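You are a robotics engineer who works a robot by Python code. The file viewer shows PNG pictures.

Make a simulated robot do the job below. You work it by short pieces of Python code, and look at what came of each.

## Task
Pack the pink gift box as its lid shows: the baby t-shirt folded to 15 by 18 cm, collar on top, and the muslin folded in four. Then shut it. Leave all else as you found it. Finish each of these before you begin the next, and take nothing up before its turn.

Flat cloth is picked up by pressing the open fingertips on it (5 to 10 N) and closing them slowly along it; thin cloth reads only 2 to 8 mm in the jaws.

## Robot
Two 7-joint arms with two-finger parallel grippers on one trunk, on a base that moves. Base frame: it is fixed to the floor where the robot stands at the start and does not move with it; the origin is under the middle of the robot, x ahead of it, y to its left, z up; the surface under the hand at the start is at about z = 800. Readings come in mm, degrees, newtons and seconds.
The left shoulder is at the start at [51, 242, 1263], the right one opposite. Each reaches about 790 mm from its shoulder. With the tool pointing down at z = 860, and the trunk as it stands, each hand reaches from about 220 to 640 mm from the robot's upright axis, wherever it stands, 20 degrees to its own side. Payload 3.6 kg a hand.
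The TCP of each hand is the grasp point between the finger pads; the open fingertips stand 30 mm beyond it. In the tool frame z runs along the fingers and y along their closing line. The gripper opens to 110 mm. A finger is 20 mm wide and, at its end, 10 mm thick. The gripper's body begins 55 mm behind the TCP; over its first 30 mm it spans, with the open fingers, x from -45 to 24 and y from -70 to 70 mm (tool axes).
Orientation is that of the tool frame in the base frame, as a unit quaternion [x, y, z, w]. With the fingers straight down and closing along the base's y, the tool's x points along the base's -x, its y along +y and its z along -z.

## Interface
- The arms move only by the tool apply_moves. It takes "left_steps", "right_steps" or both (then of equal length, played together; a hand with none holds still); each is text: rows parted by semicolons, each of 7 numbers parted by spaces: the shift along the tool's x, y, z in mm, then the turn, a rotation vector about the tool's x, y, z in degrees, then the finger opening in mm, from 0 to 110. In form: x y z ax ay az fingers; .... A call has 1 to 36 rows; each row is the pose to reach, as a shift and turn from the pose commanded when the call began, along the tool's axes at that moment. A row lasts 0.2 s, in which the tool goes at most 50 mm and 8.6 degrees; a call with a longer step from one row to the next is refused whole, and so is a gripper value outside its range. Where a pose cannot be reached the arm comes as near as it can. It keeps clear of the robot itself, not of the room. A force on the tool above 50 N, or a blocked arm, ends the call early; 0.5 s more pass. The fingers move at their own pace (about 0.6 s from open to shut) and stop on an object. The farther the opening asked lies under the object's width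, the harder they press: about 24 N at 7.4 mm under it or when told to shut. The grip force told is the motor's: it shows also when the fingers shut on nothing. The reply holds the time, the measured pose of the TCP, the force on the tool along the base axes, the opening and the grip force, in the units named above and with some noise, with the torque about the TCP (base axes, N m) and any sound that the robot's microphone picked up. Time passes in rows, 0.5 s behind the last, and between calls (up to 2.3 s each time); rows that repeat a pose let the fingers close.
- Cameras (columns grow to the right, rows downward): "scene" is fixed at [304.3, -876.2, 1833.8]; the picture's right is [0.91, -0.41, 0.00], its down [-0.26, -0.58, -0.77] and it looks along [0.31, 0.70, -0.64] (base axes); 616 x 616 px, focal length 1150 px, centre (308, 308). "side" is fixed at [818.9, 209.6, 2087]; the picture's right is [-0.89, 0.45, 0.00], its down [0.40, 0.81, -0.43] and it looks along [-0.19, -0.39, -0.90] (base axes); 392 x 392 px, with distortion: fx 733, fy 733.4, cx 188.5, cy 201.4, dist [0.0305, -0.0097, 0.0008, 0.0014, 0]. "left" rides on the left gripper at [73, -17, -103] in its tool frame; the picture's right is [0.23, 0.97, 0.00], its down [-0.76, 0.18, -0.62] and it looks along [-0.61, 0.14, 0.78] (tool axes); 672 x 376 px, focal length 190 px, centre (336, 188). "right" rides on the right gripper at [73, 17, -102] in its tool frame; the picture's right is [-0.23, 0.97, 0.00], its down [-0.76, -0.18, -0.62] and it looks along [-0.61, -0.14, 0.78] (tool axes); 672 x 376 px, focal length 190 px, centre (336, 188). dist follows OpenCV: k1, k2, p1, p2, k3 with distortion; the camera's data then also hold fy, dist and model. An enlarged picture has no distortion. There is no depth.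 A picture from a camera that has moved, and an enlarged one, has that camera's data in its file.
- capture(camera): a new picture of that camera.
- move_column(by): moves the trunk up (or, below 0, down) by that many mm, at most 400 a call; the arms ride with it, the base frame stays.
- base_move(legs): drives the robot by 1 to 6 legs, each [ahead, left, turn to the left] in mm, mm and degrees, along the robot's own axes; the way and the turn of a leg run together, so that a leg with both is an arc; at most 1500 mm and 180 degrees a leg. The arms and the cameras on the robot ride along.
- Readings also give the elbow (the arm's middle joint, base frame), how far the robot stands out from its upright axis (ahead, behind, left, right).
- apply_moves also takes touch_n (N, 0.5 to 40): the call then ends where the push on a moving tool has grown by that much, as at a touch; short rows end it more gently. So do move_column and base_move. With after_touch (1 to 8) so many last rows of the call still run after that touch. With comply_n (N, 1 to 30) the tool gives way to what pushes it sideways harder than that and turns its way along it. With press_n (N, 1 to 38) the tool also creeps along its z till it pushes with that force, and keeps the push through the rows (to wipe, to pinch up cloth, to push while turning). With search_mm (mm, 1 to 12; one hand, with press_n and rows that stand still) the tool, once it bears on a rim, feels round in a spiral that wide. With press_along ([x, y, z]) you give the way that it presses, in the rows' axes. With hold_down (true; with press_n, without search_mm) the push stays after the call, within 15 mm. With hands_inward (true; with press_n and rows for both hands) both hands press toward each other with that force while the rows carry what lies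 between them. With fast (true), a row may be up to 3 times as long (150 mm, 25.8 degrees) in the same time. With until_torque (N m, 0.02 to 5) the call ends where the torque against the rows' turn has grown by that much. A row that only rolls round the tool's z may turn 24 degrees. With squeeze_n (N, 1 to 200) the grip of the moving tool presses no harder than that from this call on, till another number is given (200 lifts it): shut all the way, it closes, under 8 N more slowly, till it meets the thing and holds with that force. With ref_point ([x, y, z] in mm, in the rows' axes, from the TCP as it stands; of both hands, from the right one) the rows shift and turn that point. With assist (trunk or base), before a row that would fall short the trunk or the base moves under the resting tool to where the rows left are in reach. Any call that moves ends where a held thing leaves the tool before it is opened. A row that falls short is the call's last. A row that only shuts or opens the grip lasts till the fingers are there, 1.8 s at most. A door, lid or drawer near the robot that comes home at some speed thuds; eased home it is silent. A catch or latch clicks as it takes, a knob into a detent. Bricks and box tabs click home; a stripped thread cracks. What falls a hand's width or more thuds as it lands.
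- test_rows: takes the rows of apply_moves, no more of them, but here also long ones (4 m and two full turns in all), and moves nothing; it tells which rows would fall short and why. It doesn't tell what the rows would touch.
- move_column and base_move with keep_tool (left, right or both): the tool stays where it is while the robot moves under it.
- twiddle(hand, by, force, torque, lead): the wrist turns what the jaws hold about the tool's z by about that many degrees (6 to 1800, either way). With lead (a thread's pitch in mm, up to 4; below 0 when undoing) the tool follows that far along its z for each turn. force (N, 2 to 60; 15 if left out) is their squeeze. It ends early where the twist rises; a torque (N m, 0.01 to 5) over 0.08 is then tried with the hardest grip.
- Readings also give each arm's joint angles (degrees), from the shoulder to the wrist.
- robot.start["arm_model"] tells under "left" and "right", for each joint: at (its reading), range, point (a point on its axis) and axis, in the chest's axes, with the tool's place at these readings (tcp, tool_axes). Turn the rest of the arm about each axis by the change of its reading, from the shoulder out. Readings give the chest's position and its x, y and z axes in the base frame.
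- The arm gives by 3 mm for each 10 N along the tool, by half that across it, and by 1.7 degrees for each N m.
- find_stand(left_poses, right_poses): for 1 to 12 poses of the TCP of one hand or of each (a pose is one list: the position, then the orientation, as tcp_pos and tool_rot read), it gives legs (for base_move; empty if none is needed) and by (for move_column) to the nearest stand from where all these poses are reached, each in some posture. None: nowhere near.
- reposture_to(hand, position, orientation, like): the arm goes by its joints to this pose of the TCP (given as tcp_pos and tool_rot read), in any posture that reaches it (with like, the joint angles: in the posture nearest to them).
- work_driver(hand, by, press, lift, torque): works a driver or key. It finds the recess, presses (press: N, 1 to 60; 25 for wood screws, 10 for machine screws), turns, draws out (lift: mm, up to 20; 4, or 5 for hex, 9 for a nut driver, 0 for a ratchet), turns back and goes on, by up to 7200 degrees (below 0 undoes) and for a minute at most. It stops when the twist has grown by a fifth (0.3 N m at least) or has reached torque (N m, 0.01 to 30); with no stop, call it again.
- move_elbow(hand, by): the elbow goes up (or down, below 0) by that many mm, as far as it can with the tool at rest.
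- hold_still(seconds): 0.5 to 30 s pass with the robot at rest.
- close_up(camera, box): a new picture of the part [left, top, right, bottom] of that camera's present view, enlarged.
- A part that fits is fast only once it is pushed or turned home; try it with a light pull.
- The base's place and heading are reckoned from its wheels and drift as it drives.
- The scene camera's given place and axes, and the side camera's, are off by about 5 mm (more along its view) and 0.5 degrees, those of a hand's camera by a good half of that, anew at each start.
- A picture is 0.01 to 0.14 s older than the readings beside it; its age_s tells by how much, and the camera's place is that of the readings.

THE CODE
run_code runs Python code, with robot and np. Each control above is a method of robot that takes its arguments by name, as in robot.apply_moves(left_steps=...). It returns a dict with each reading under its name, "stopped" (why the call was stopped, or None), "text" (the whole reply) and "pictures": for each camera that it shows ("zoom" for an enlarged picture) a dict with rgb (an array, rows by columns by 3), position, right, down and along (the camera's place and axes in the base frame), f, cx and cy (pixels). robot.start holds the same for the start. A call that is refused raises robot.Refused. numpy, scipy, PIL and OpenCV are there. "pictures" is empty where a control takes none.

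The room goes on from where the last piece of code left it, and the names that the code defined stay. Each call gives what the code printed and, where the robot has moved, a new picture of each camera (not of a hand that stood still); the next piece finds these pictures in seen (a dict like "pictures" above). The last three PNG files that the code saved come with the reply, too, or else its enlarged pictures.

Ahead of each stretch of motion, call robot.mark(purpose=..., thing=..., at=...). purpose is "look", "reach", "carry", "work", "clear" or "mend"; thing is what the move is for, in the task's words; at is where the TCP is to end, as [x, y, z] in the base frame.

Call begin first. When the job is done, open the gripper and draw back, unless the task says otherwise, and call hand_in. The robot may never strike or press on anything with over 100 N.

Request:
begin()

```text
The code runs in /workdir/runs/start0.
time_s: 0.0
left_tcp_pos: [531.6, 96.2, 1205.8]
left_tool_rot: [-0.003, 1.0, 0.0, -0.002]
left_force: [0.0, 0.0, 0.0]
left_ft_torque: [0.0, 0.0, 0.0]
left_grip_width: 110.1
left_gripper_force: 0.0
left_joint angles: [107.4, 18.1, -84.6, 72.1, 144.7, -128.4, 101.8]
left_elbow: [349.0, 311.0, 1331.0]
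right_tcp_pos: [352.4, -282.3, 1072.9]
right_tool_rot: [-0.005, 1.0, 0.0, -0.002]
right_force: [0.0, 0.0, 0.0]
right_ft_torque: [0.0, 0.0, 0.0]
right_grip_width: 110.1
right_gripper_force: 0.0
right_joint angles: [75.2, 67.4, -67.3, 130.7, 129.1, -121.6, 102.9]
right_elbow: [191.1, -519.0, 1224.2]
trunk travel left (down, up): [-377.0, 386.0]
robot x, y, heading: [-2.9, -0.5, -0.0]
stands out: [590.0, 280.0, 380.0, 590.0]
chest position: [31.9, -0.1, 1264.0]
chest axes: [[0.9962, 0.0, -0.0875], [0.0, 1.0, 0.0001], [0.0875, -0.0001, 0.9962]]
at 0 s; pictures: scene, right, left, side
```

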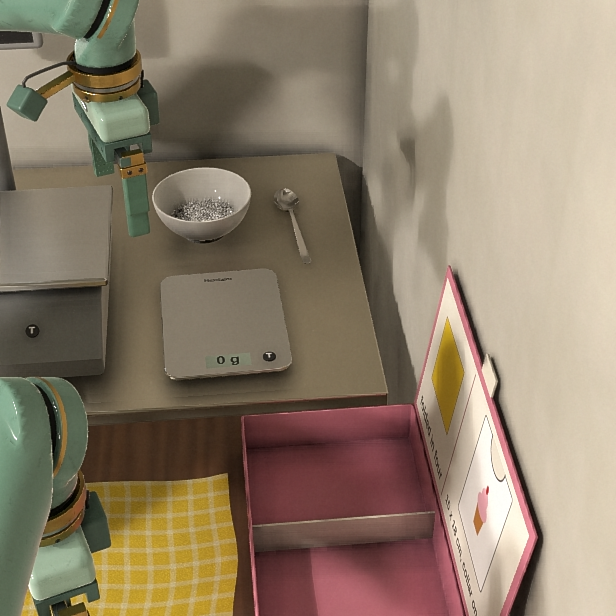

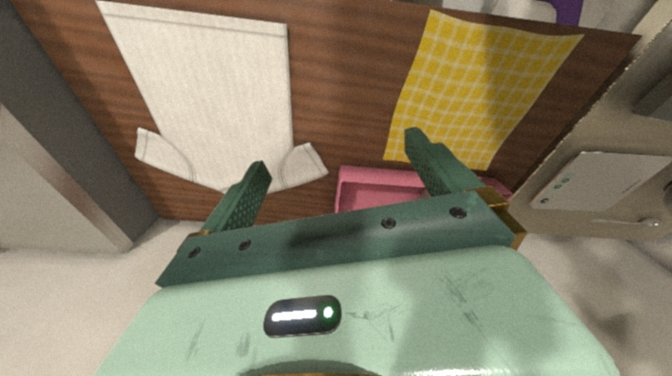

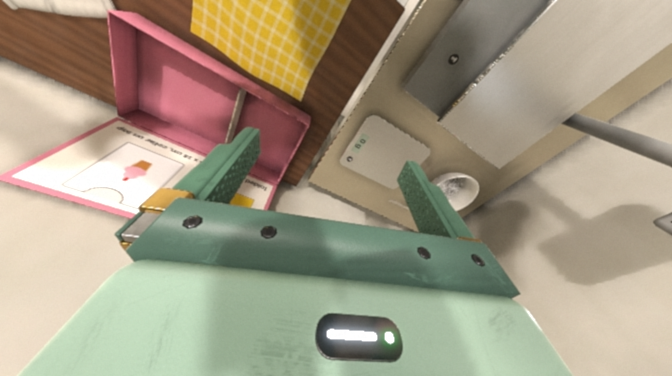

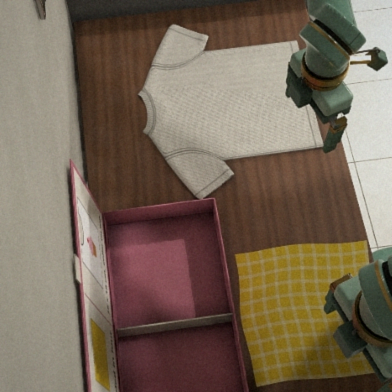

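```python
from PIL import Image
print(robot.start.keys())
for k,p in robot.start['pictures'].items():
    print(k,{a:(b if a!='rgb' else b.shape) for a,b in p.items()})
print(robot.start['arm_model'])
a=robot.close_up(camera='scene',box=[366,250,616,616])
print(a['text'])
Image.fromarray(a['pictures']['zoom']['rgb']).save('a.png')
a=robot.close_up(camera='side',box=[120,0,360,240])
Image.fromarray(a['pictures']['zoom']['rgb']).save('b.png')
a=robot.close_up(camera='left',box=[0,0,336,260])
Image.fromarray(a['pictures']['zoom']['rgb']).save('c.png')
```

```text
dict_keys(['stopped', 'text', 'time_s', 'left_tcp_pos', 'left_tool_rot', 'left_force', 'left_ft_torque', 'left_grip_width', 'left_gripper_force', 'left_joint angles', 'left_elbow', 'right_tcp_pos', 'right_tool_rot', 'right_force', 'right_ft_torque', 'right_grip_width', 'right_gripper_force', 'right_joint angles', 'right_elbow', 'trunk travel left (down, up)', 'robot x, y, heading', 'stands out', 'chest position', 'chest axes', 'pictures', 'arm_model'])
scene {'position': array([ 304.3, -876.2, 1833.8]), 'right': array([ 0.9132, -0.4076,  0.    ]), 'down': array([-0.2606, -0.5838, -0.7689]), 'along': array([ 0.3134,  0.7022, -0.6393]), 'f': 1149.5, 'cx': 308.0, 'cy': 308.0, 'age_s': 0.043, 'rgb': (616, 616, 3)}
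right {'position': array([ 279.1, -265.9, 1175.3]), 'right': array([2.178e-01, 9.760e-01, 3.000e-04]), 'down': array([ 0.766 , -0.1711,  0.6196]), 'along': array([ 0.6049, -0.1347, -0.7849]), 'f': 190.5, 'cx': 336.0, 'cy': 188.0, 'age_s': 0.025, 'rgb': (376, 672, 3)}
left {'position': array([ 458.6,   78.4, 1309.4]), 'right': array([-0.2322,  0.9727,  0.0021]), 'down': array([0.7635, 0.1809, 0.6199]), 'along': array([ 0.6025,  0.1456, -0.7847]), 'f': 190.5, 'cx': 336.0, 'cy': 188.0, 'age_s': 0.051, 'rgb': (376, 672, 3)}
side {'position': array([ 818.9,  209.6, 2087. ]), 'right': array([-0.8946,  0.4468,  0.    ]), 'down': array([ 0.4025,  0.8059, -0.4343]), 'along': array([-0.194 , -0.3885, -0.9008]), 'f': 733.0, 'cx': 188.5, 'cy': 201.4, 'fy': 733.4, 'dist': array([ 0.0305, -0.0097,  0.0008,  0.0014,  0.    ]), 'model': 'radial', 'age_s': 0.046, 'rgb': (392, 392, 3)}
{'left': {'at': [107.36, 18.07, -84.58, 72.09, 144.66, -128.42, 101.84], 'range': [[-66.0, 170.0], [-23.0, 147.0], [-147.0, 147.0], [2.0, 144.0], [-164.0, 164.0], [-164.0, 164.0], [-172.0, 172.0]], 'point': [[19.4, 173.8, 0.2], [19.4, 241.9, 0.2], [104.3, 270.9, 26.8], [310.2, 311.1, 94.1], [382.0, 253.9, 124.4], [486.3, 96.3, 175.6], [491.0, 96.3, 120.8]], 'axis': [[0.0, -1.0, 0.0001], [-0.2988, 0.0001, 0.9543], [-0.9072, -0.3102, -0.284], [0.3255, -0.09, -0.9413], [-0.5325, 0.8051, -0.2611], [-0.8876, 0.1727, 0.4271], [-0.0842, -0.0006, 0.9965]], 'slides': [False, False, False, False, False, False, False], 'tcp': [502.3, 96.4, -13.7], 'tool_axes': [[-0.9964, -0.0055, -0.0842], [-0.0055, 1.0, 0.0001], [0.0842, 0.0006, -0.9965]]}, 'right': {'at': [75.18, 67.41, -67.29, 130.72, 129.1, -121.57, 102.87], 'range': [[-66.0, 170.0], [-23.0, 147.0], [-147.0, 147.0], [2.0, 144.0], [-164.0, 164.0], [-164.0, 164.0],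 [-172.0, 172.0]], 'point': [[19.4, -173.5, 0.2], [19.4, -241.6, 0.2], [54.1, -328.0, -8.9], [162.1, -519.3, -25.8], [229.9, -452.7, -8.2], [319.3, -282.2, 27.4], [324.0, -282.1, -27.4]], 'axis': [[0.0, -1.0, 0.0001], [-0.2554, -0.0001, -0.9668], [0.3713, -0.9233, -0.098], [-0.1091, -0.1482, 0.9829], [0.4566, 0.8709, 0.182], [0.8813, 0.2016, -0.4274], [0.0841, 0.0006, -0.9965]], 'slides': [False, False, False, False, False, False, False], 'tcp': [335.3, -282.0, -161.9], 'tool_axes': [[-0.9964, -0.01, -0.0841], [-0.01, 1.0, -0.0003], [0.0841, 0.0006, -0.9965]]}}
1.68 times; it has an f, cx and cy of its own
at 0 s; pictures: a.png, b.png, c.png
```

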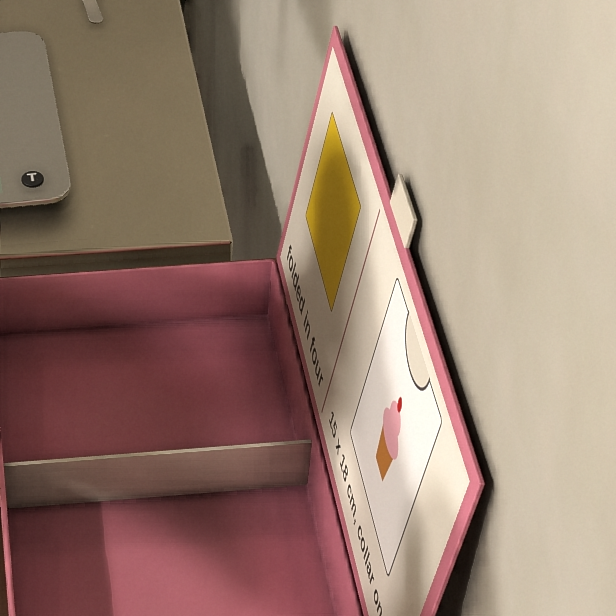

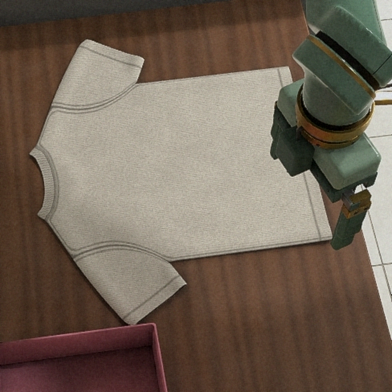

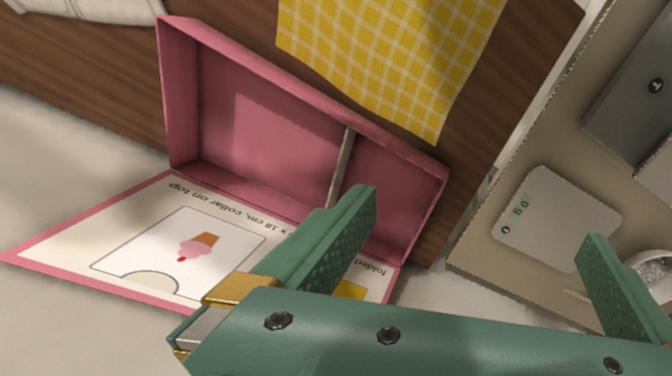

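```python
import cv2
from scipy.spatial.transform import Rotation as R
def ray(p,u,v):
    fy=p.get('fy',p['f'])
    if 'dist' in p and p['dist'] is not None:
        K=np.array([[p['f'],0,p['cx']],[0,fy,p['cy']],[0,0,1.]])
        x,y=cv2.undistortPoints(np.array([[[u,v]]],float),K,np.array(p['dist']))[0,0]
    else:
        x=(u-p['cx'])/p['f'];y=(v-p['cy'])/fy
    d=x*np.array(p['right'])+y*np.array(p['down'])+np.array(p['along'])
    return np.array(p['position'],float),d/np.linalg.norm(d)
def bp(p,u,v,z=800):
    o,d=ray(p,u,v);return o+d*(z-o[2])/d[2]
def proj(p,X):
    X=np.atleast_2d(np.array(X,float))-np.array(p['position'])
    z=X@np.array(p['along']);x=X@np.array(p['right'])/z;y=X@np.array(p['down'])/z
    if 'dist' in p and p['dist'] is not None:
        k1,k2,p1,p2,k3=p['dist'];r2=x*x+y*y;c=1+k1*r2+k2*r2*r2+k3*r2**3
        x,y=x*c+2*p1*x*y+p2*(r2+2*x*x),y*c+p1*(r2+2*y*y)+2*p2*x*y
    return np.stack([x*p['f']+p['cx'],y*p.get('fy',p['f'])+p['cy']],1)
def tri(*obs):
    A=np.zeros((3,3));b=np.zeros(3);L=[]
    for p,u,v in obs:
        o,d=ray(p,u,v);M=np.eye(3)-np.outer(d,d);A+=M;b+=M@o;L.append((o,M))
    X=np.linalg.solve(A,b)
    return X.round(1),[round(float(np.linalg.norm(M@(X-o))),1) for o,M in L]
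def ortho(p,z,x0,x1,y0,y1,s=1.0,grid=50):
    # top view: up = +x, left = +y
    xs=np.arange(x1,x0,-1/s);ys=np.arange(y1,y0,-1/s)
    Y,X=np.meshgrid(ys,xs)
    P=np.stack([X.ravel(),Y.ravel(),np.full(X.size,z)],1)
    uv=proj(p,P)
    uv[((P-np.array(p['position']))@np.array(p['along']))<1]=-100
    im=cv2.remap(p['rgb'],uv[:,0].reshape(X.shape).astype('f4'),uv[:,1].reshape(X.shape).astype('f4'),cv2.INTER_CUBIC)
    im=np.ascontiguousarray(im)
    if grid:
        ov=im.copy()
        for x in range(int(np.ceil(x0/grid)*grid),int(x1),grid):
            r=int(round((x1-x)*s));cv2.line(ov,(0,r),(im.shape[1],r),(0,255,255),1);cv2.putText(im,str(x),(2,r-2),0,0.4,(0,255,255),1)
        for y in range(int(np.ceil(y0/grid)*grid),int(y1),grid):
            c=int(round((y1-y)*s));cv2.line(ov,(c,0),(c,im.shape[0]),(0,255,255),1);cv2.putText(im,str(y),(c+2,12),0,0.4,(0,255,255),1)
        im=cv2.addWeighted(im,0.7,ov,0.3,0)
    return im
def save(im,n): Image.fromarray(im).save(n)
def big(p,k=3): return cv2.resize(p['rgb'],None,fx=k,fy=k,interpolation=cv2.INTER_CUBIC)
P0=robot.start['pictures']
save(ortho(P0['side'],800,200,850,-750,250,1.2),'a.png')
save(ortho(P0['right'],800,200,850,-750,250,1.2),'b.png')
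save(ortho(P0['left'],800,200,850,-750,250,1.2),'c.png')
```

```text
at 0 s; pictures: a.png, b.png, c.png
```

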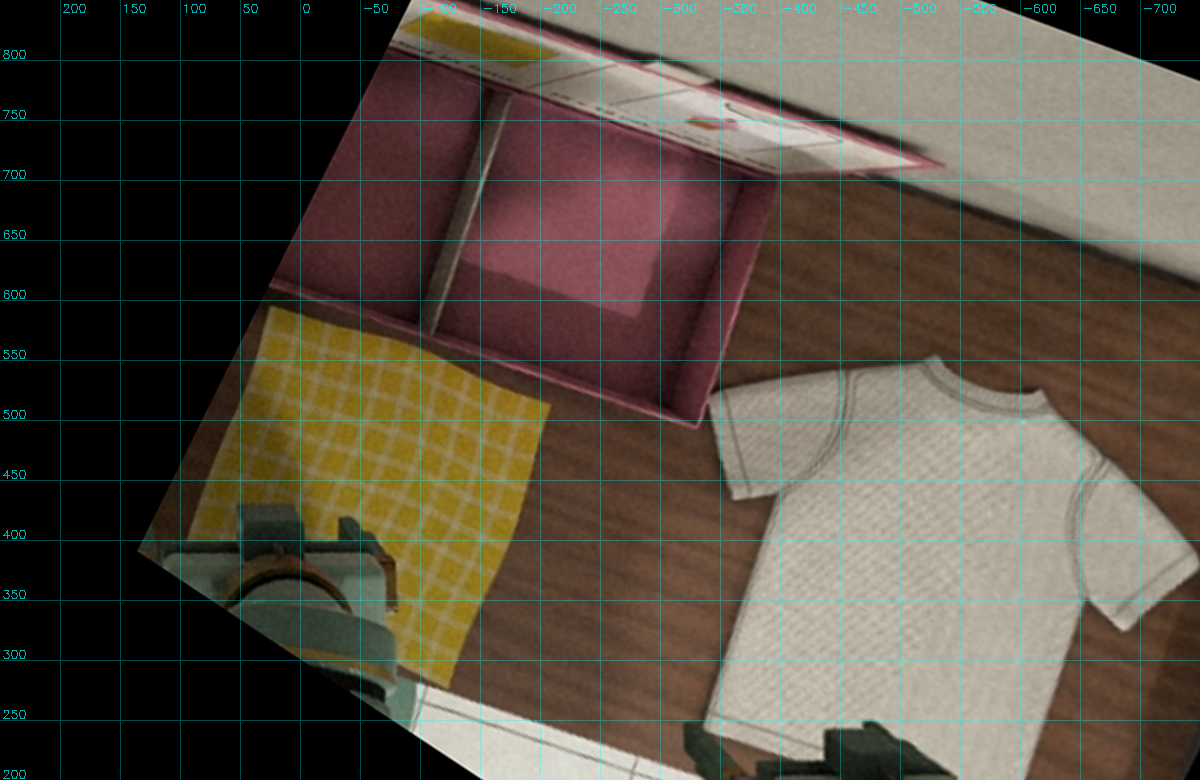

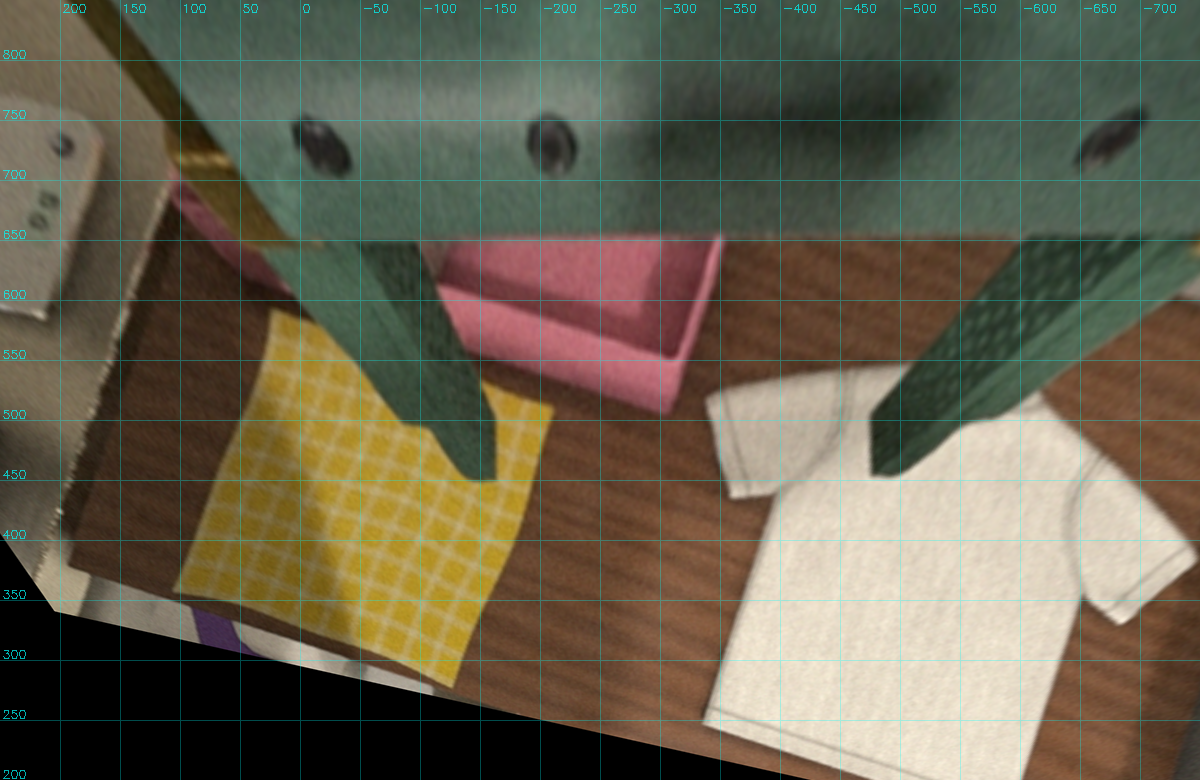

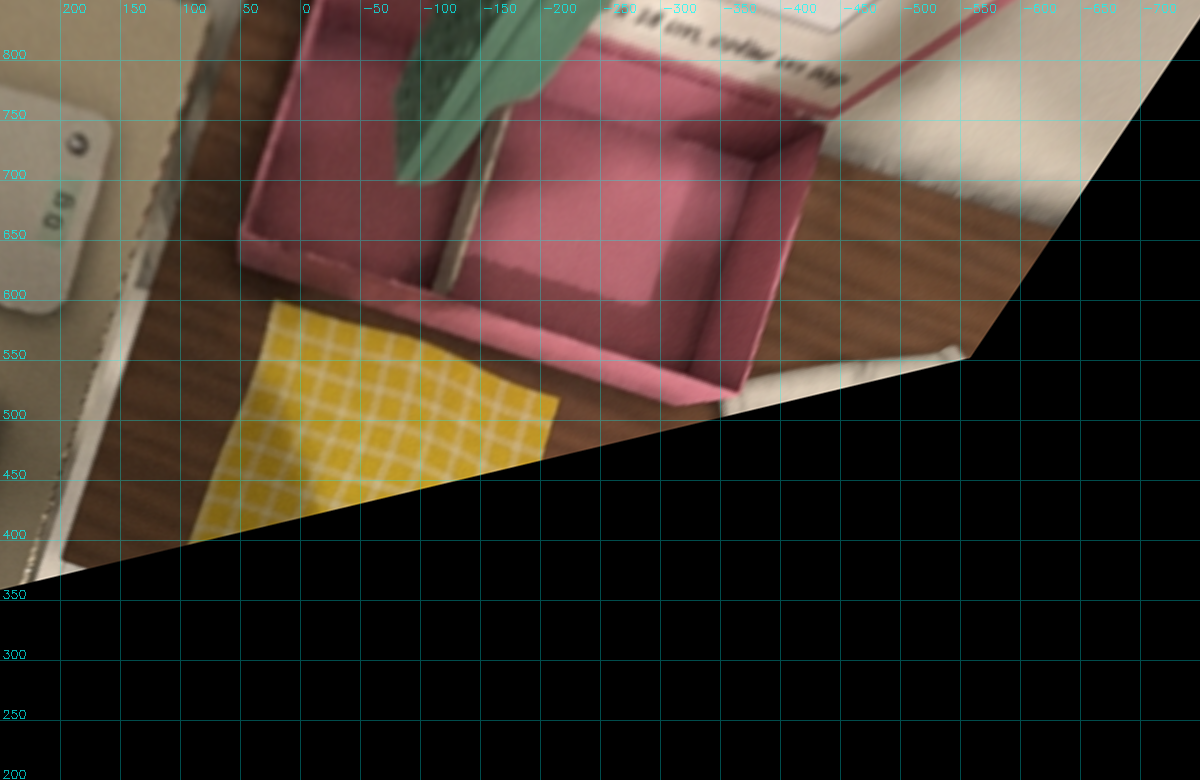

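```python
th=np.radians(-18.5)
EU=np.array([np.cos(th),np.sin(th),0]);EV=np.array([-np.sin(th),np.cos(th),0]);EZ=np.array([0,0,1.])
def W(u,v,z=800): return u*EU+v*EV+z*EZ
def T(X): X=np.array(X,float);return np.array([X@EU,X@EV,X[2]]).round(1)
def orthoT(p,z,x0,x1,y0,y1,s=1.0,grid=50,alpha=0.25):
    xs=np.arange(x1,x0,-1/s);ys=np.arange(y1,y0,-1/s)
    Y,X=np.meshgrid(ys,xs)
    P=X.ravel()[:,None]*EU+Y.ravel()[:,None]*EV+z*EZ
    uv=proj(p,P)
    uv[((P-np.array(p['position']))@np.array(p['along']))<1]=-100
    im=cv2.remap(p['rgb'],uv[:,0].reshape(X.shape).astype('f4'),uv[:,1].reshape(X.shape).astype('f4'),cv2.INTER_CUBIC)
    im=np.ascontiguousarray(im)
    if grid:
        ov=im.copy()
        for x in range(int(np.ceil(x0/grid)*grid),int(x1),grid):
            r=int(round((x1-x)*s));cv2.line(ov,(0,r),(im.shape[1],r),(0,255,255),1)
        for y in range(int(np.ceil(y0/grid)*grid),int(y1),grid):
            c=int(round((y1-y)*s));cv2.line(ov,(c,0),(c,im.shape[0]),(0,255,255),1)
        im=cv2.addWeighted(im,1-alpha,ov,alpha,0)
        for x in range(int(np.ceil(x0/grid)*grid),int(x1),grid):
            cv2.putText(im,str(x),(2,int(round((x1-x)*s))-2),0,0.4,(0,255,255),1)
        for y in range(int(np.ceil(y0/grid)*grid),int(y1),grid):
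            cv2.putText(im,str(y),(int(round((y1-y)*s))+2,12),0,0.4,(0,255,255),1)
    return im
z1=robot.close_up(camera='side',box=[125,0,355,230])['pictures']['zoom']
save(orthoT(z1,801,280,760,-660,-100,2),'a.png')
save(orthoT(P0['right'],801,250,900,-800,400,1.1),'b.png')
save(big(P0['right'],2),'c.png')
```

```text
at 0 s; pictures: a.png, b.png, c.png
```

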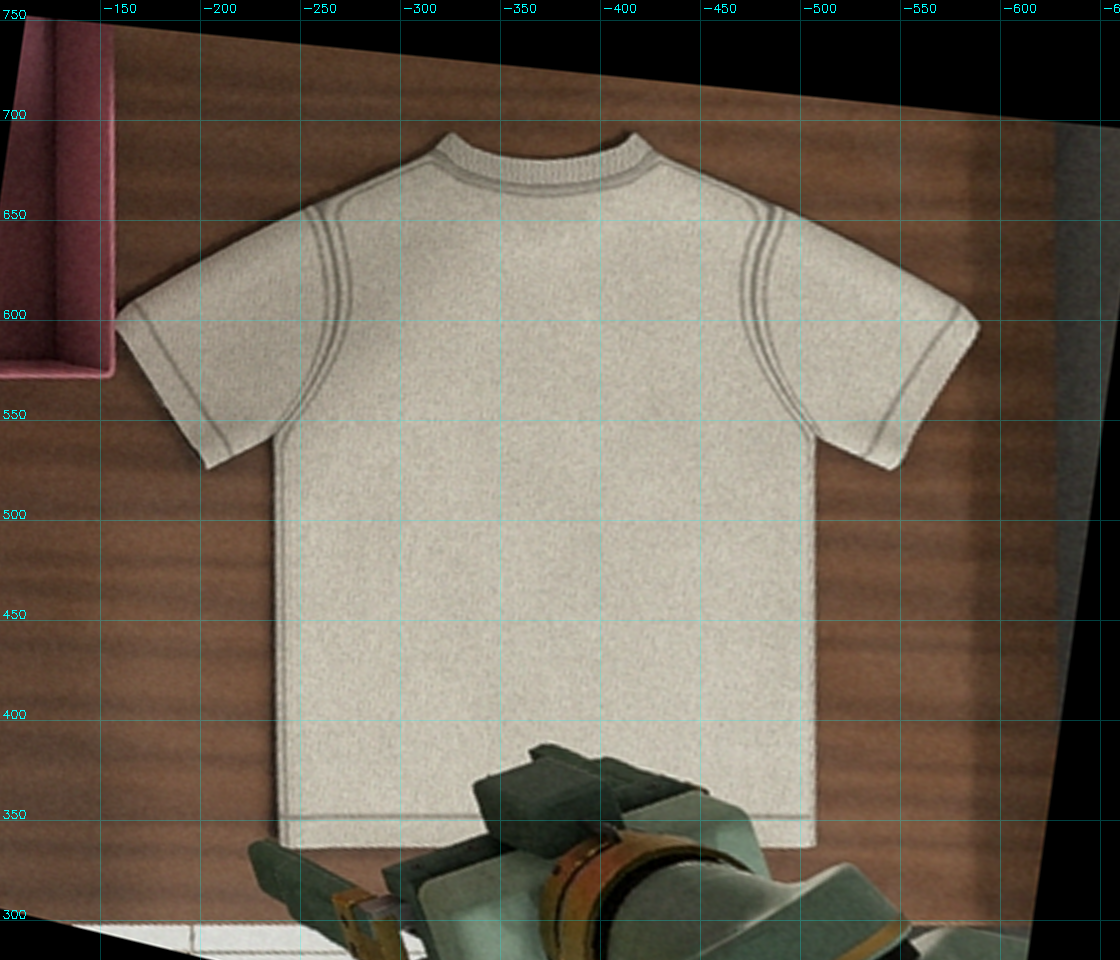

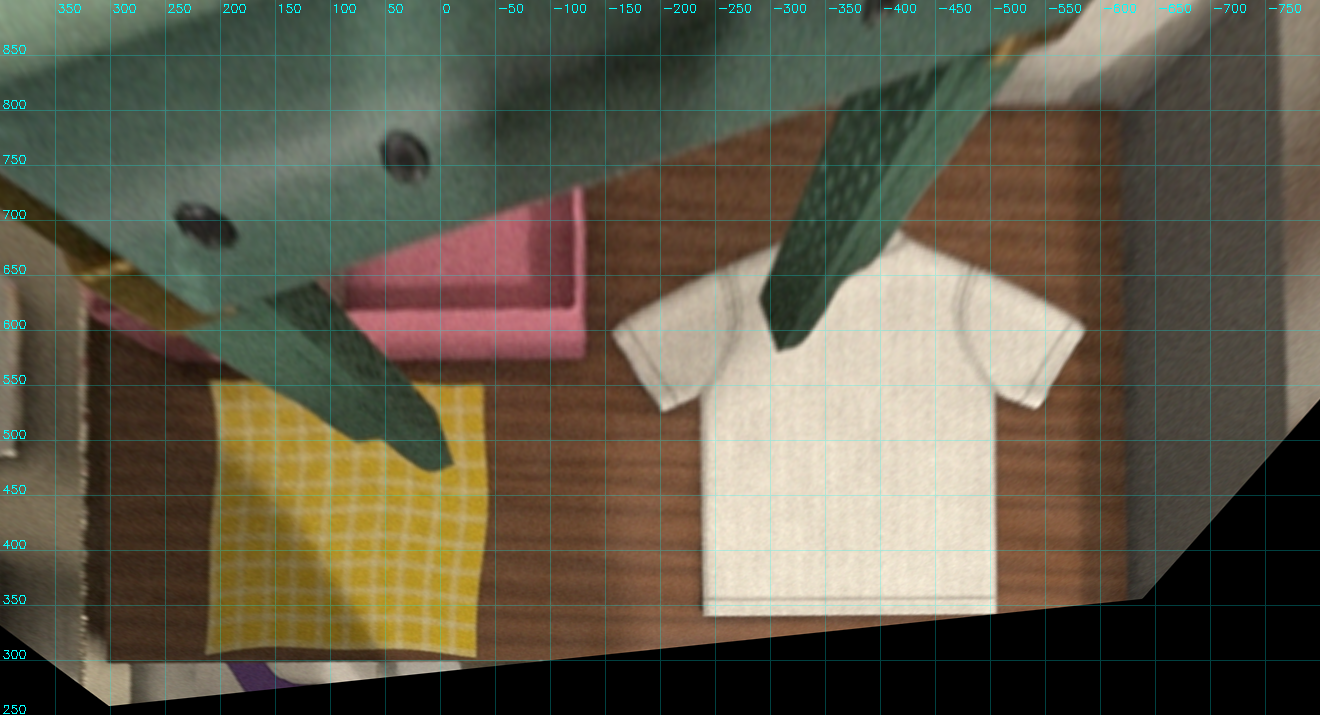

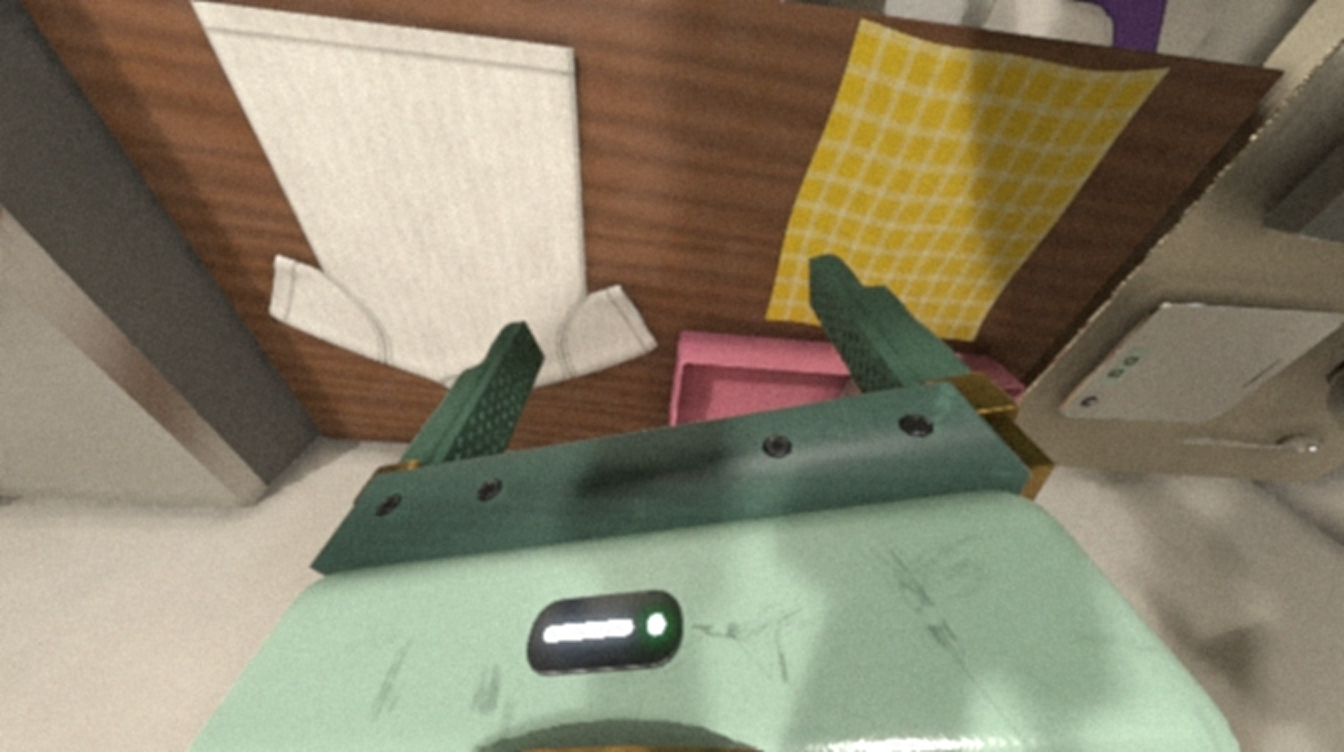

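```python
zs=robot.close_up(camera='side',box=[40,150,282,392])['pictures']['zoom']
zc=robot.close_up(camera='scene',box=[230,250,596,616])['pictures']['zoom']
zl=robot.close_up(camera='left',box=[0,0,336,240])['pictures']['zoom']
print(zs['rgb'].shape,zc['rgb'].shape,zl['rgb'].shape)
save(big(zs,3),'a.png');save(big(zc,2),'b.png');save(big(zl,2),'c.png')
```

```text
(392, 392, 3) (616, 616, 3) (376, 672, 3)
at 0 s; pictures: a.png, b.png, c.png
```

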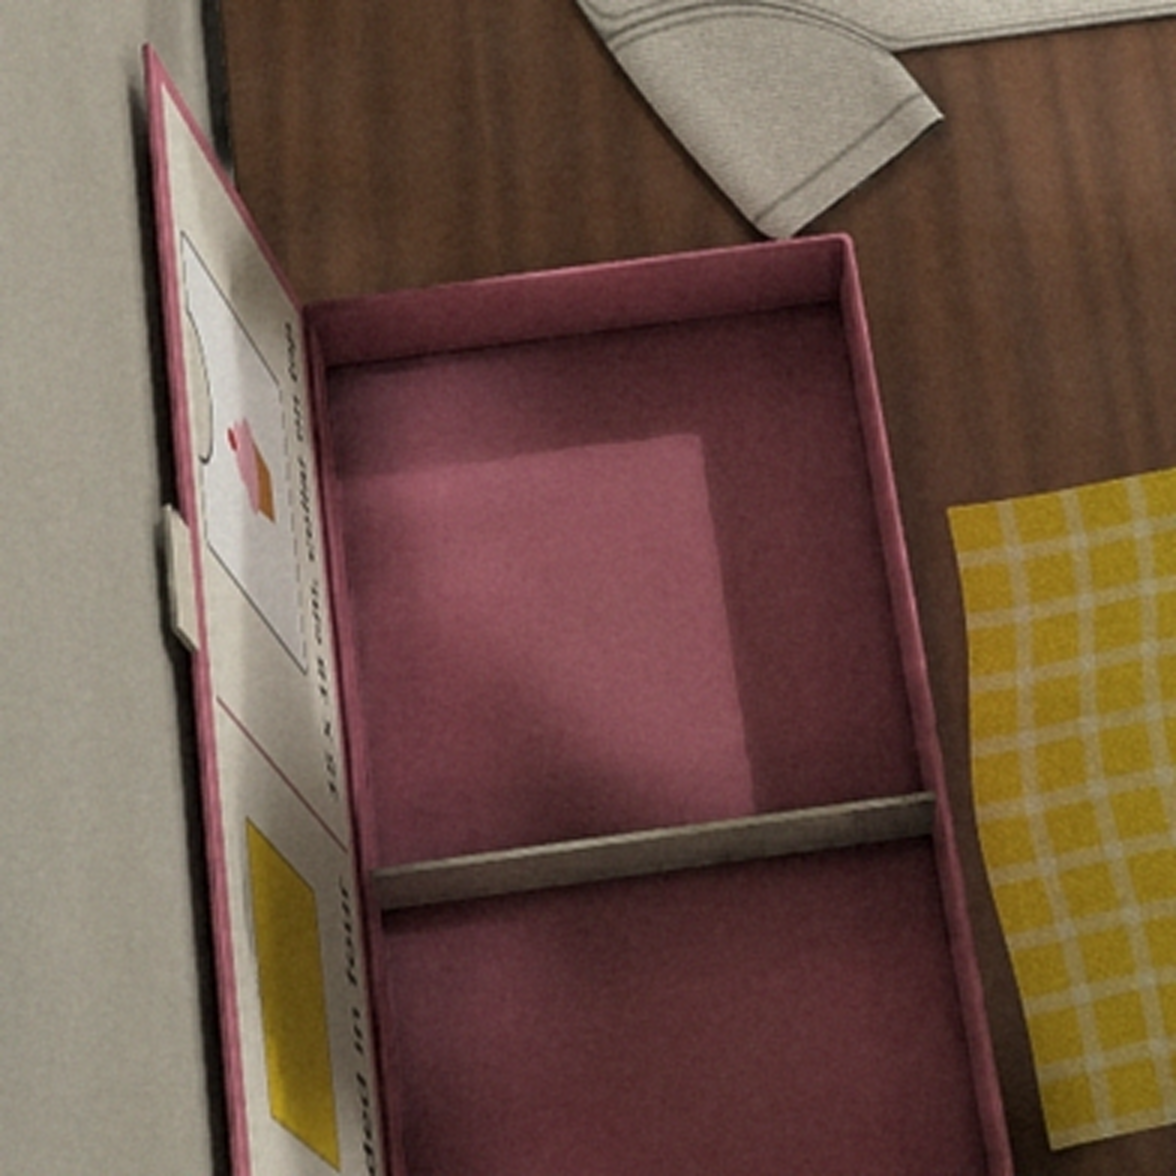

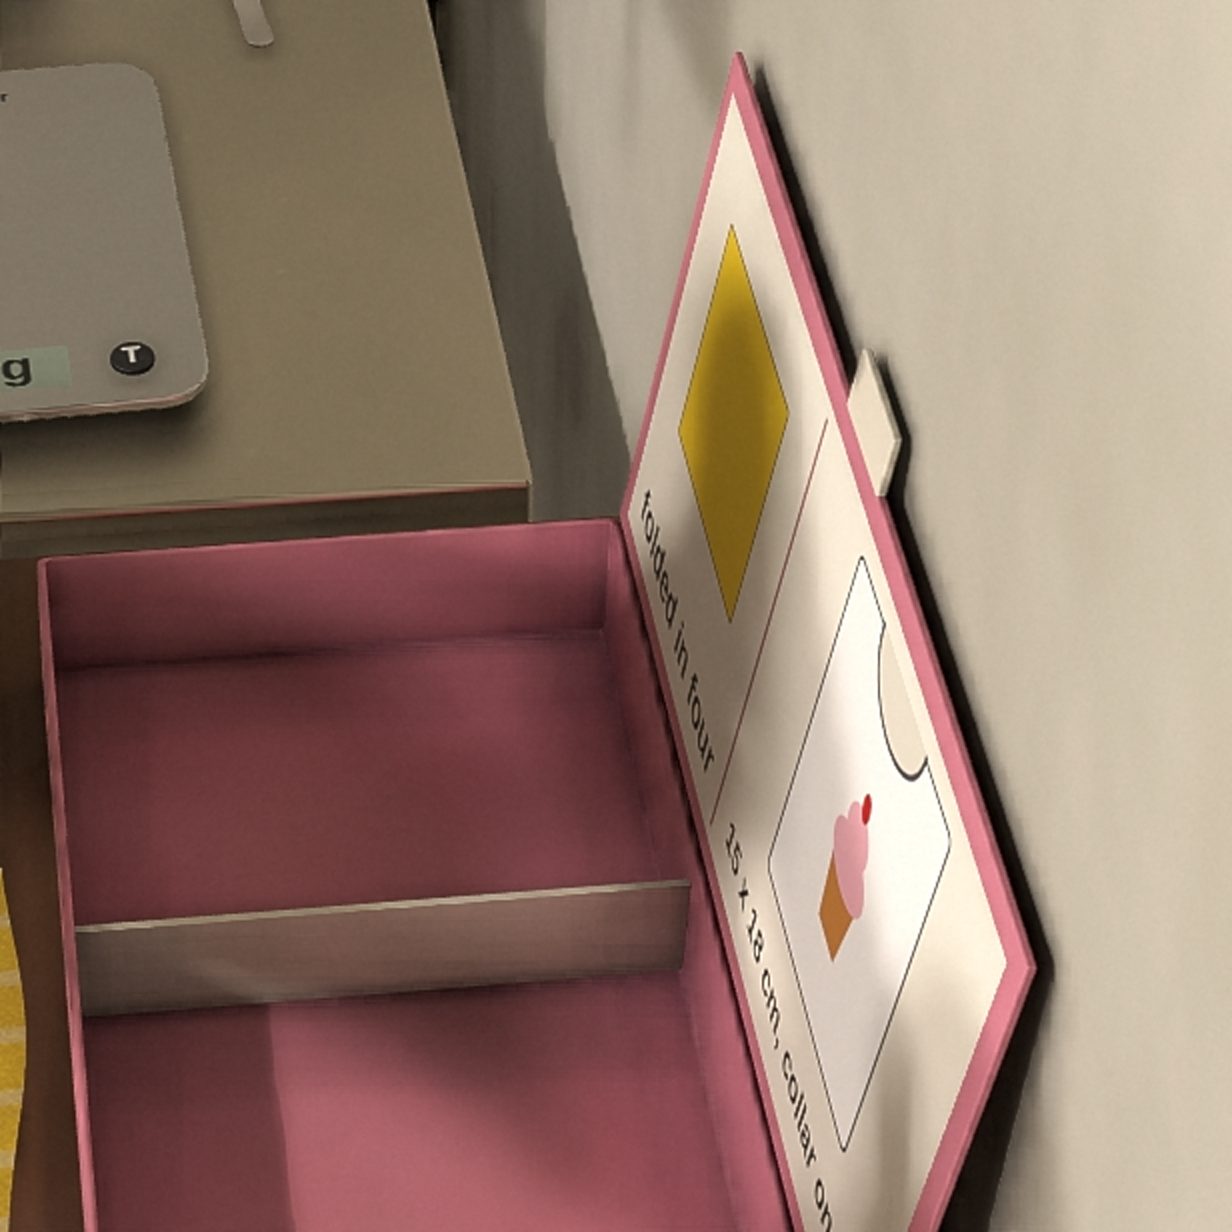

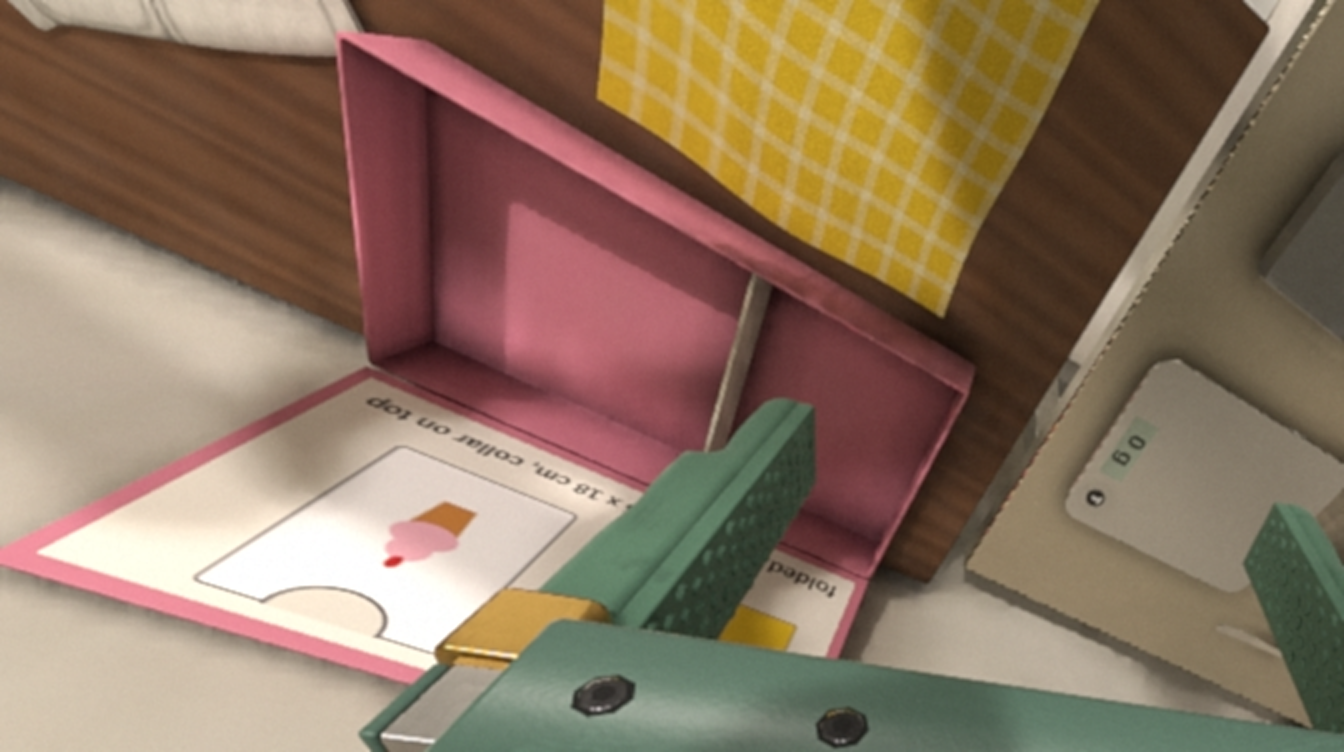

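```python
def k(p,u,v,s): return (p,(u+.5)/s-.5,(v+.5)/s-.5)
def tt(n,*o):
    X,e=tri(*o);print(n,T(X),e)
tt('lid top right',k(zs,147,45,3),k(zc,1034,968,2))
tt('tab top right',k(zs,166,506,3),k(zc,899,440,2))
tt('tab top left',k(zs,174,626,3),k(zc,867,349,2))
tt('tab bot right',k(zs,187,526,3),k(zc,882,495,2))
tt('box FR top',k(zs,851,235,3),k(zl,339,35,2),k(P0['right'],681,362,2))
tt('box BR top',k(zs,303,304,3),k(zl,370,364,2))
tt('box FL top',k(zc,38,559,2),k(zl,968,392,2))
tt('box BL top',k(zc,620,519,2),k(zl,876,568,2))
tt('div front top',k(zs,934,797,3),k(zc,77,930,2),k(zl,755,275,2))
tt('div back top',k(zs,372,873,3),k(zc,689,882,2))
tt('floor BR',k(zs,328,370,3),k(zl,434,343,2))
tt('floor FR',k(zs,840,300,3),)if 0 else None
tt('muslin far right',k(zs,948,507,3),k(zl,598,98,2),k(P0['right'],767,319,2))
tt('muslin far left',k(zs,1051,1149,3),k(zl,943,318,2),k(P0['right'],976,340,2))
tt('cherry',k(zs,232,438,3),k(zc,867,808,2),k(zl,394,561,2))
for z in (1060,1070,1080): print(T(bp(*k(zc,739,53,2),z)))
print('left table corner');tt('c',k(zc,528,483,2),k(zl,967,568,2))
def Rt(psi=0,lean=(0,0)):
    # psi: yaw in table frame; lean=(a,b): hand body leans toward +u by a, toward +v by b (deg)
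    M=np.stack([-EU,EV,-EZ],1)
    r=R.from_rotvec(np.radians(psi)*EZ)*R.from_matrix(M)
    return R.from_rotvec(np.radians(lean[0])*EV-np.radians(lean[1])*EU)*r
def pose(u,v,z,psi=0,lean=(0,0)): return list(W(u,v,z))+list(Rt(psi,lean).as_quat())
r=robot.find_stand(left_poses=[pose(580,-195,830),pose(580,-380,830),pose(352,-490,830),pose(730,-25,1000,90)],right_poses=[pose(352,-260,830),pose(580,-550,830),pose(580,-370,830),pose(670,-373,830,90)])
print(r['text'])
```

```text
lid top right [ 818.7 -131.8 1062.2] [1.2, 1.2]
tab top right [ 821.6   40.2 1082.7] [0.6, 0.6]
tab top left [ 821.5   78.9 1082.5] [0.1, 0.1]
tab bot right [ 818.3   39.2 1062.4] [0.9, 0.9]
box FR top [ 580.6 -129.5  860.7] [3.8, 6.4, 3.7]
box BR top [ 787.3 -122.6  870.9] [0.3, 0.3]
box FL top [583.9 251.9 849.2] [2.9, 2.9]
box BL top [792.8 256.5 841.3] [1.2, 1.2]
div front top [586.4  89.3 843.1] [5.8, 3.7, 6.8]
div back top [786.9  89.7 838. ] [1.8, 1.8]
floor BR [ 783.2 -116.8  822. ] [0.7, 0.7]
muslin far right [553.9 -35.8 801.6] [2.2, 4.9, 3.1]
muslin far left [557.5 213.4 801. ] [0.5, 4.8, 4.3]
cherry [809.6 -17.  999.8] [3.2, 4.4, 5.7]
[ 818.8  249.7 1060. ]
[ 815.5  236.9 1070. ]
[ 812.3  224.2 1080. ]
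left table corner
c [778.2 340.8 786.8] [5.3, 5.3]
legs: None
by: None
at 0 s; pictures: scene, side
```

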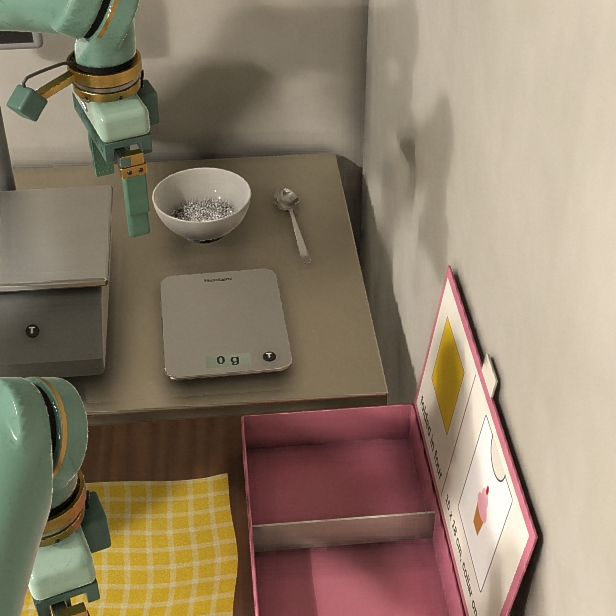

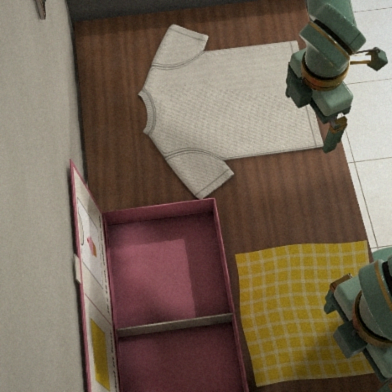

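```python
def fs(n,L=None,Rr=None):
    kw={}
    if L: kw['left_poses']=L
    if Rr: kw['right_poses']=Rr
    r=robot.find_stand(**kw)
    print(n,r['text'].replace('\n',' '))
    return r
fs('leftfold',[pose(580,-195,830),pose(580,-380,830)],[pose(352,-260,830),pose(352,-335,830)])
fs('leftfold swapped',[pose(352,-260,830),pose(352,-335,830)],[pose(580,-195,830),pose(580,-380,830)])
fs('rightfold',[pose(352,-490,830),pose(352,-410,830)],[pose(580,-550,830),pose(580,-370,830)])
fs('rightfold swapped',[pose(580,-550,830),pose(580,-370,830)],[pose(352,-490,830),pose(352,-410,830)])
fs('both',[pose(580,-195,830),pose(580,-380,830),pose(352,-490,830)],[pose(352,-260,830),pose(580,-550,830),pose(580,-370,830)])
fs('collar R',None,[pose(670,-373,830,90)])
fs('collar L',[pose(670,-373,830,-90)])
fs('box L',[pose(730,-25,1000,90)])
fs('box L-',[pose(730,-25,1000,-90)])
fs('box R',None,[pose(730,-25,1000,90)])
fs('far',[pose(780,60,830,0)],[pose(780,-100,830,0)])
```

```text
leftfold legs: [[0.0, -75.0, 0.0], [0.0, 0.0, -60.0]] by: -300.0
leftfold swapped legs: [[-75.0, -150.0, 0.0], [0.0, 0.0, -15.0]] by: -300.0
rightfold legs: [[-150.0, -450.0, 0.0]] by: -200.0
rightfold swapped legs: [[-75.0, -300.0, 0.0], [0.0, 0.0, -60.0]] by: -200.0
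both legs: [[-75.0, -375.0, 0.0], [0.0, 0.0, -15.0]] by: -200.0
collar R legs: [] by: -300.0
collar L legs: [[75.0, -375.0, 0.0], [0.0, 0.0, -30.0]] by: -100.0
box L legs: [[150.0, -225.0, 0.0], [0.0, 0.0, -15.0]] by: -100.0
box L- legs: [[150.0, -225.0, 0.0], [0.0, 0.0, -15.0]] by: -100.0
box R legs: [[150.0, 0.0, 0.0]] by: -100.0
far legs: [[150.0, -150.0, 0.0], [0.0, 0.0, -15.0]] by: -100.0
at 0 s; pictures: scene, side
```

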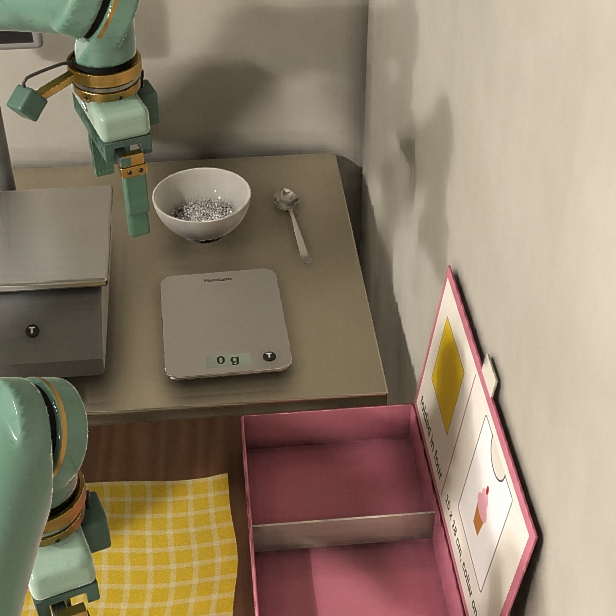

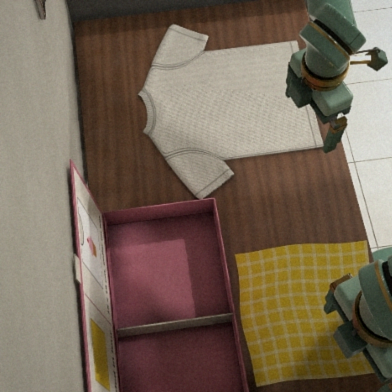

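```python
from scipy.spatial.transform import Slerp
from scipy.interpolate import PchipInterpolator, CubicSpline
S=dict(robot.start)
def upd(r):
    for a,b in r.items():
        if a!='pictures': S[a]=b
    return r
def cur(h): return np.array(S[h+'_tcp_pos'],float),R.from_quat(S[h+'_tool_rot'])
def show(r=None):
    if r is not None and r.get('stopped'): print('STOPPED:',r['stopped'])
    for h in ('left','right'):
        p,q=cur(h);M=q.as_matrix()
        print(h,'T',T(p),'tip',T(p+30*M[:,2]),'z',np.round([M[:,2]@EU,M[:,2]@EV,M[2,2]],2),'psi %.1f'%np.degrees(np.arctan2(-M[:,0]@EV,-M[:,0]@EU)),'F',S[h+'_force'],'w',S[h+'_grip_width'],'g',S[h+'_gripper_force'],'q',np.round(S[h+'_joint angles']).astype(int).tolist(),'el',T(S[h+'_elbow']))
    print('t',S['time_s'],'base',S['robot x, y, heading'],'out',S['stands out'],'chest',T(S['chest position']))
def rows(h,poses):
    p0,q0=cur(h);out=[]
    for p,q,g in poses:
        d=q0.inv().apply(np.array(p)-p0);a=np.degrees((q0.inv()*q).as_rotvec())
        out.append(' '.join('%.2f'%x for x in [*d,*a,g]))
    return '; '.join(out)
def path(h,wps,n,g0=None,ease=True,knots=None):
    # wps: list of (pos,rot,opening); smooth path through them in n rows
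    p0,q0=cur(h)
    if g0 is None: g0=min(110,max(0,S[h+'_grip_width']))
    Ps=np.array([p0]+[w[0] for w in wps]);Qs=R.concatenate([q0]+[w[1] for w in wps]);G=[g0]+[w[2] for w in wps]
    if knots is None:
        d=[max(np.linalg.norm(Ps[i+1]-Ps[i]),5.5*np.degrees((Qs[i].inv()*Qs[i+1]).magnitude()),1e-3) for i in range(len(wps))]
        s=np.r_[0,np.cumsum(d)]/sum(d)
    else: s=np.r_[0,knots]
    t=np.arange(1,n+1)/n
    if ease: t=0.5*t+0.5*(0.5-0.5*np.cos(np.pi*t))
    t=np.clip(t,0,1);s[-1]=1
    B=np.stack([EU,EV,EZ])
    pp=PchipInterpolator(s,Ps@B.T)(t)@B;qq=Slerp(s,Qs)(t);gg=np.interp(t,s,G)
    return [(pp[i],qq[i],float(gg[i])) for i in range(n)]
def steps(L=None,Rr=None):
    kw={}
    if L is not None: kw['left_steps']=rows('left',L)
    if Rr is not None: kw['right_steps']=rows('right',Rr)
    return kw
def test(L=None,Rr=None):
    r=robot.test_rows(**steps(L,Rr));print('TEST:',r['text']);return r
def go(L=None,Rr=None,**kw):
    r=upd(robot.apply_moves(**steps(L,Rr),**kw));show(r);return r
L=path('left',[(np.array([500,165,1150.]),Rt(18.5),60)],7)
Rr=path('right',[(np.array([280,-120,1100.]),Rt(18.5),60)],7)
test(L,Rr)
```

```text
TEST: every row is in reach
at 0 s; pictures: scene, side
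```

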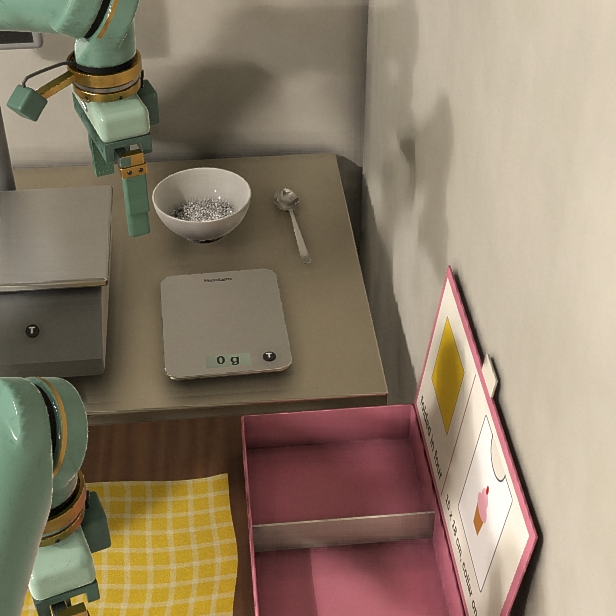

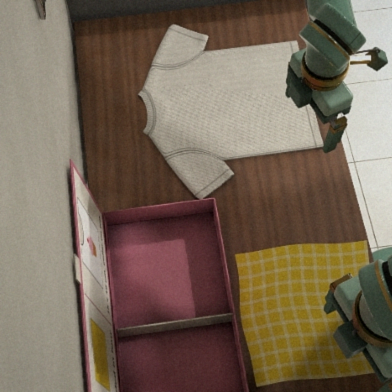

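```python
robot.mark(purpose='reach',thing='baby t-shirt',at=[270,-120,1090])
L=path('left',[(np.array([500,165,1150.]),Rt(18.5),60)],6)
Rr=path('right',[(np.array([270,-120,1090.]),Rt(18.5),60)],6)
r=go(L,Rr)
save(big(r['pictures']['right'],2),'a.png')
```

```text
left T [ 422.1  314.9 1149.8] tip [ 422.1  315.  1119.8] z [-0.  0. -1.] psi 18.2 F [-0.1, 0.0, -0.1] w 60.0 g 0.1 q [100, 34, -84, 91, 137, -123, 101] el [ 184.2  474.  1293. ]
right T [ 293.2  -28.2 1090.2] tip [ 293.4  -28.4 1060.2] z [ 0.01 -0.   -1.  ] psi 18.5 F [-0.5, -0.6, 0.0] w 59.7 g 0.0 q [90, 36, -81, 142, 133, -120, 147] el [ 430.6 -278.7 1244.1]
t 1.7 base [-2.9, -0.5, -0.0] out [550.0, 280.0, 460.0, 470.0] chest [  30.2   10.1 1264.6]
Traceback (most recent call last):
  File "code8", line 6, in <module>
    save(big(r['pictures']['right'],2),'a.png')
             ~~~~~~~~~~~~~^^^^^^^^^
KeyError: 'right'
at 2 s; pictures: scene, right, left, side
```

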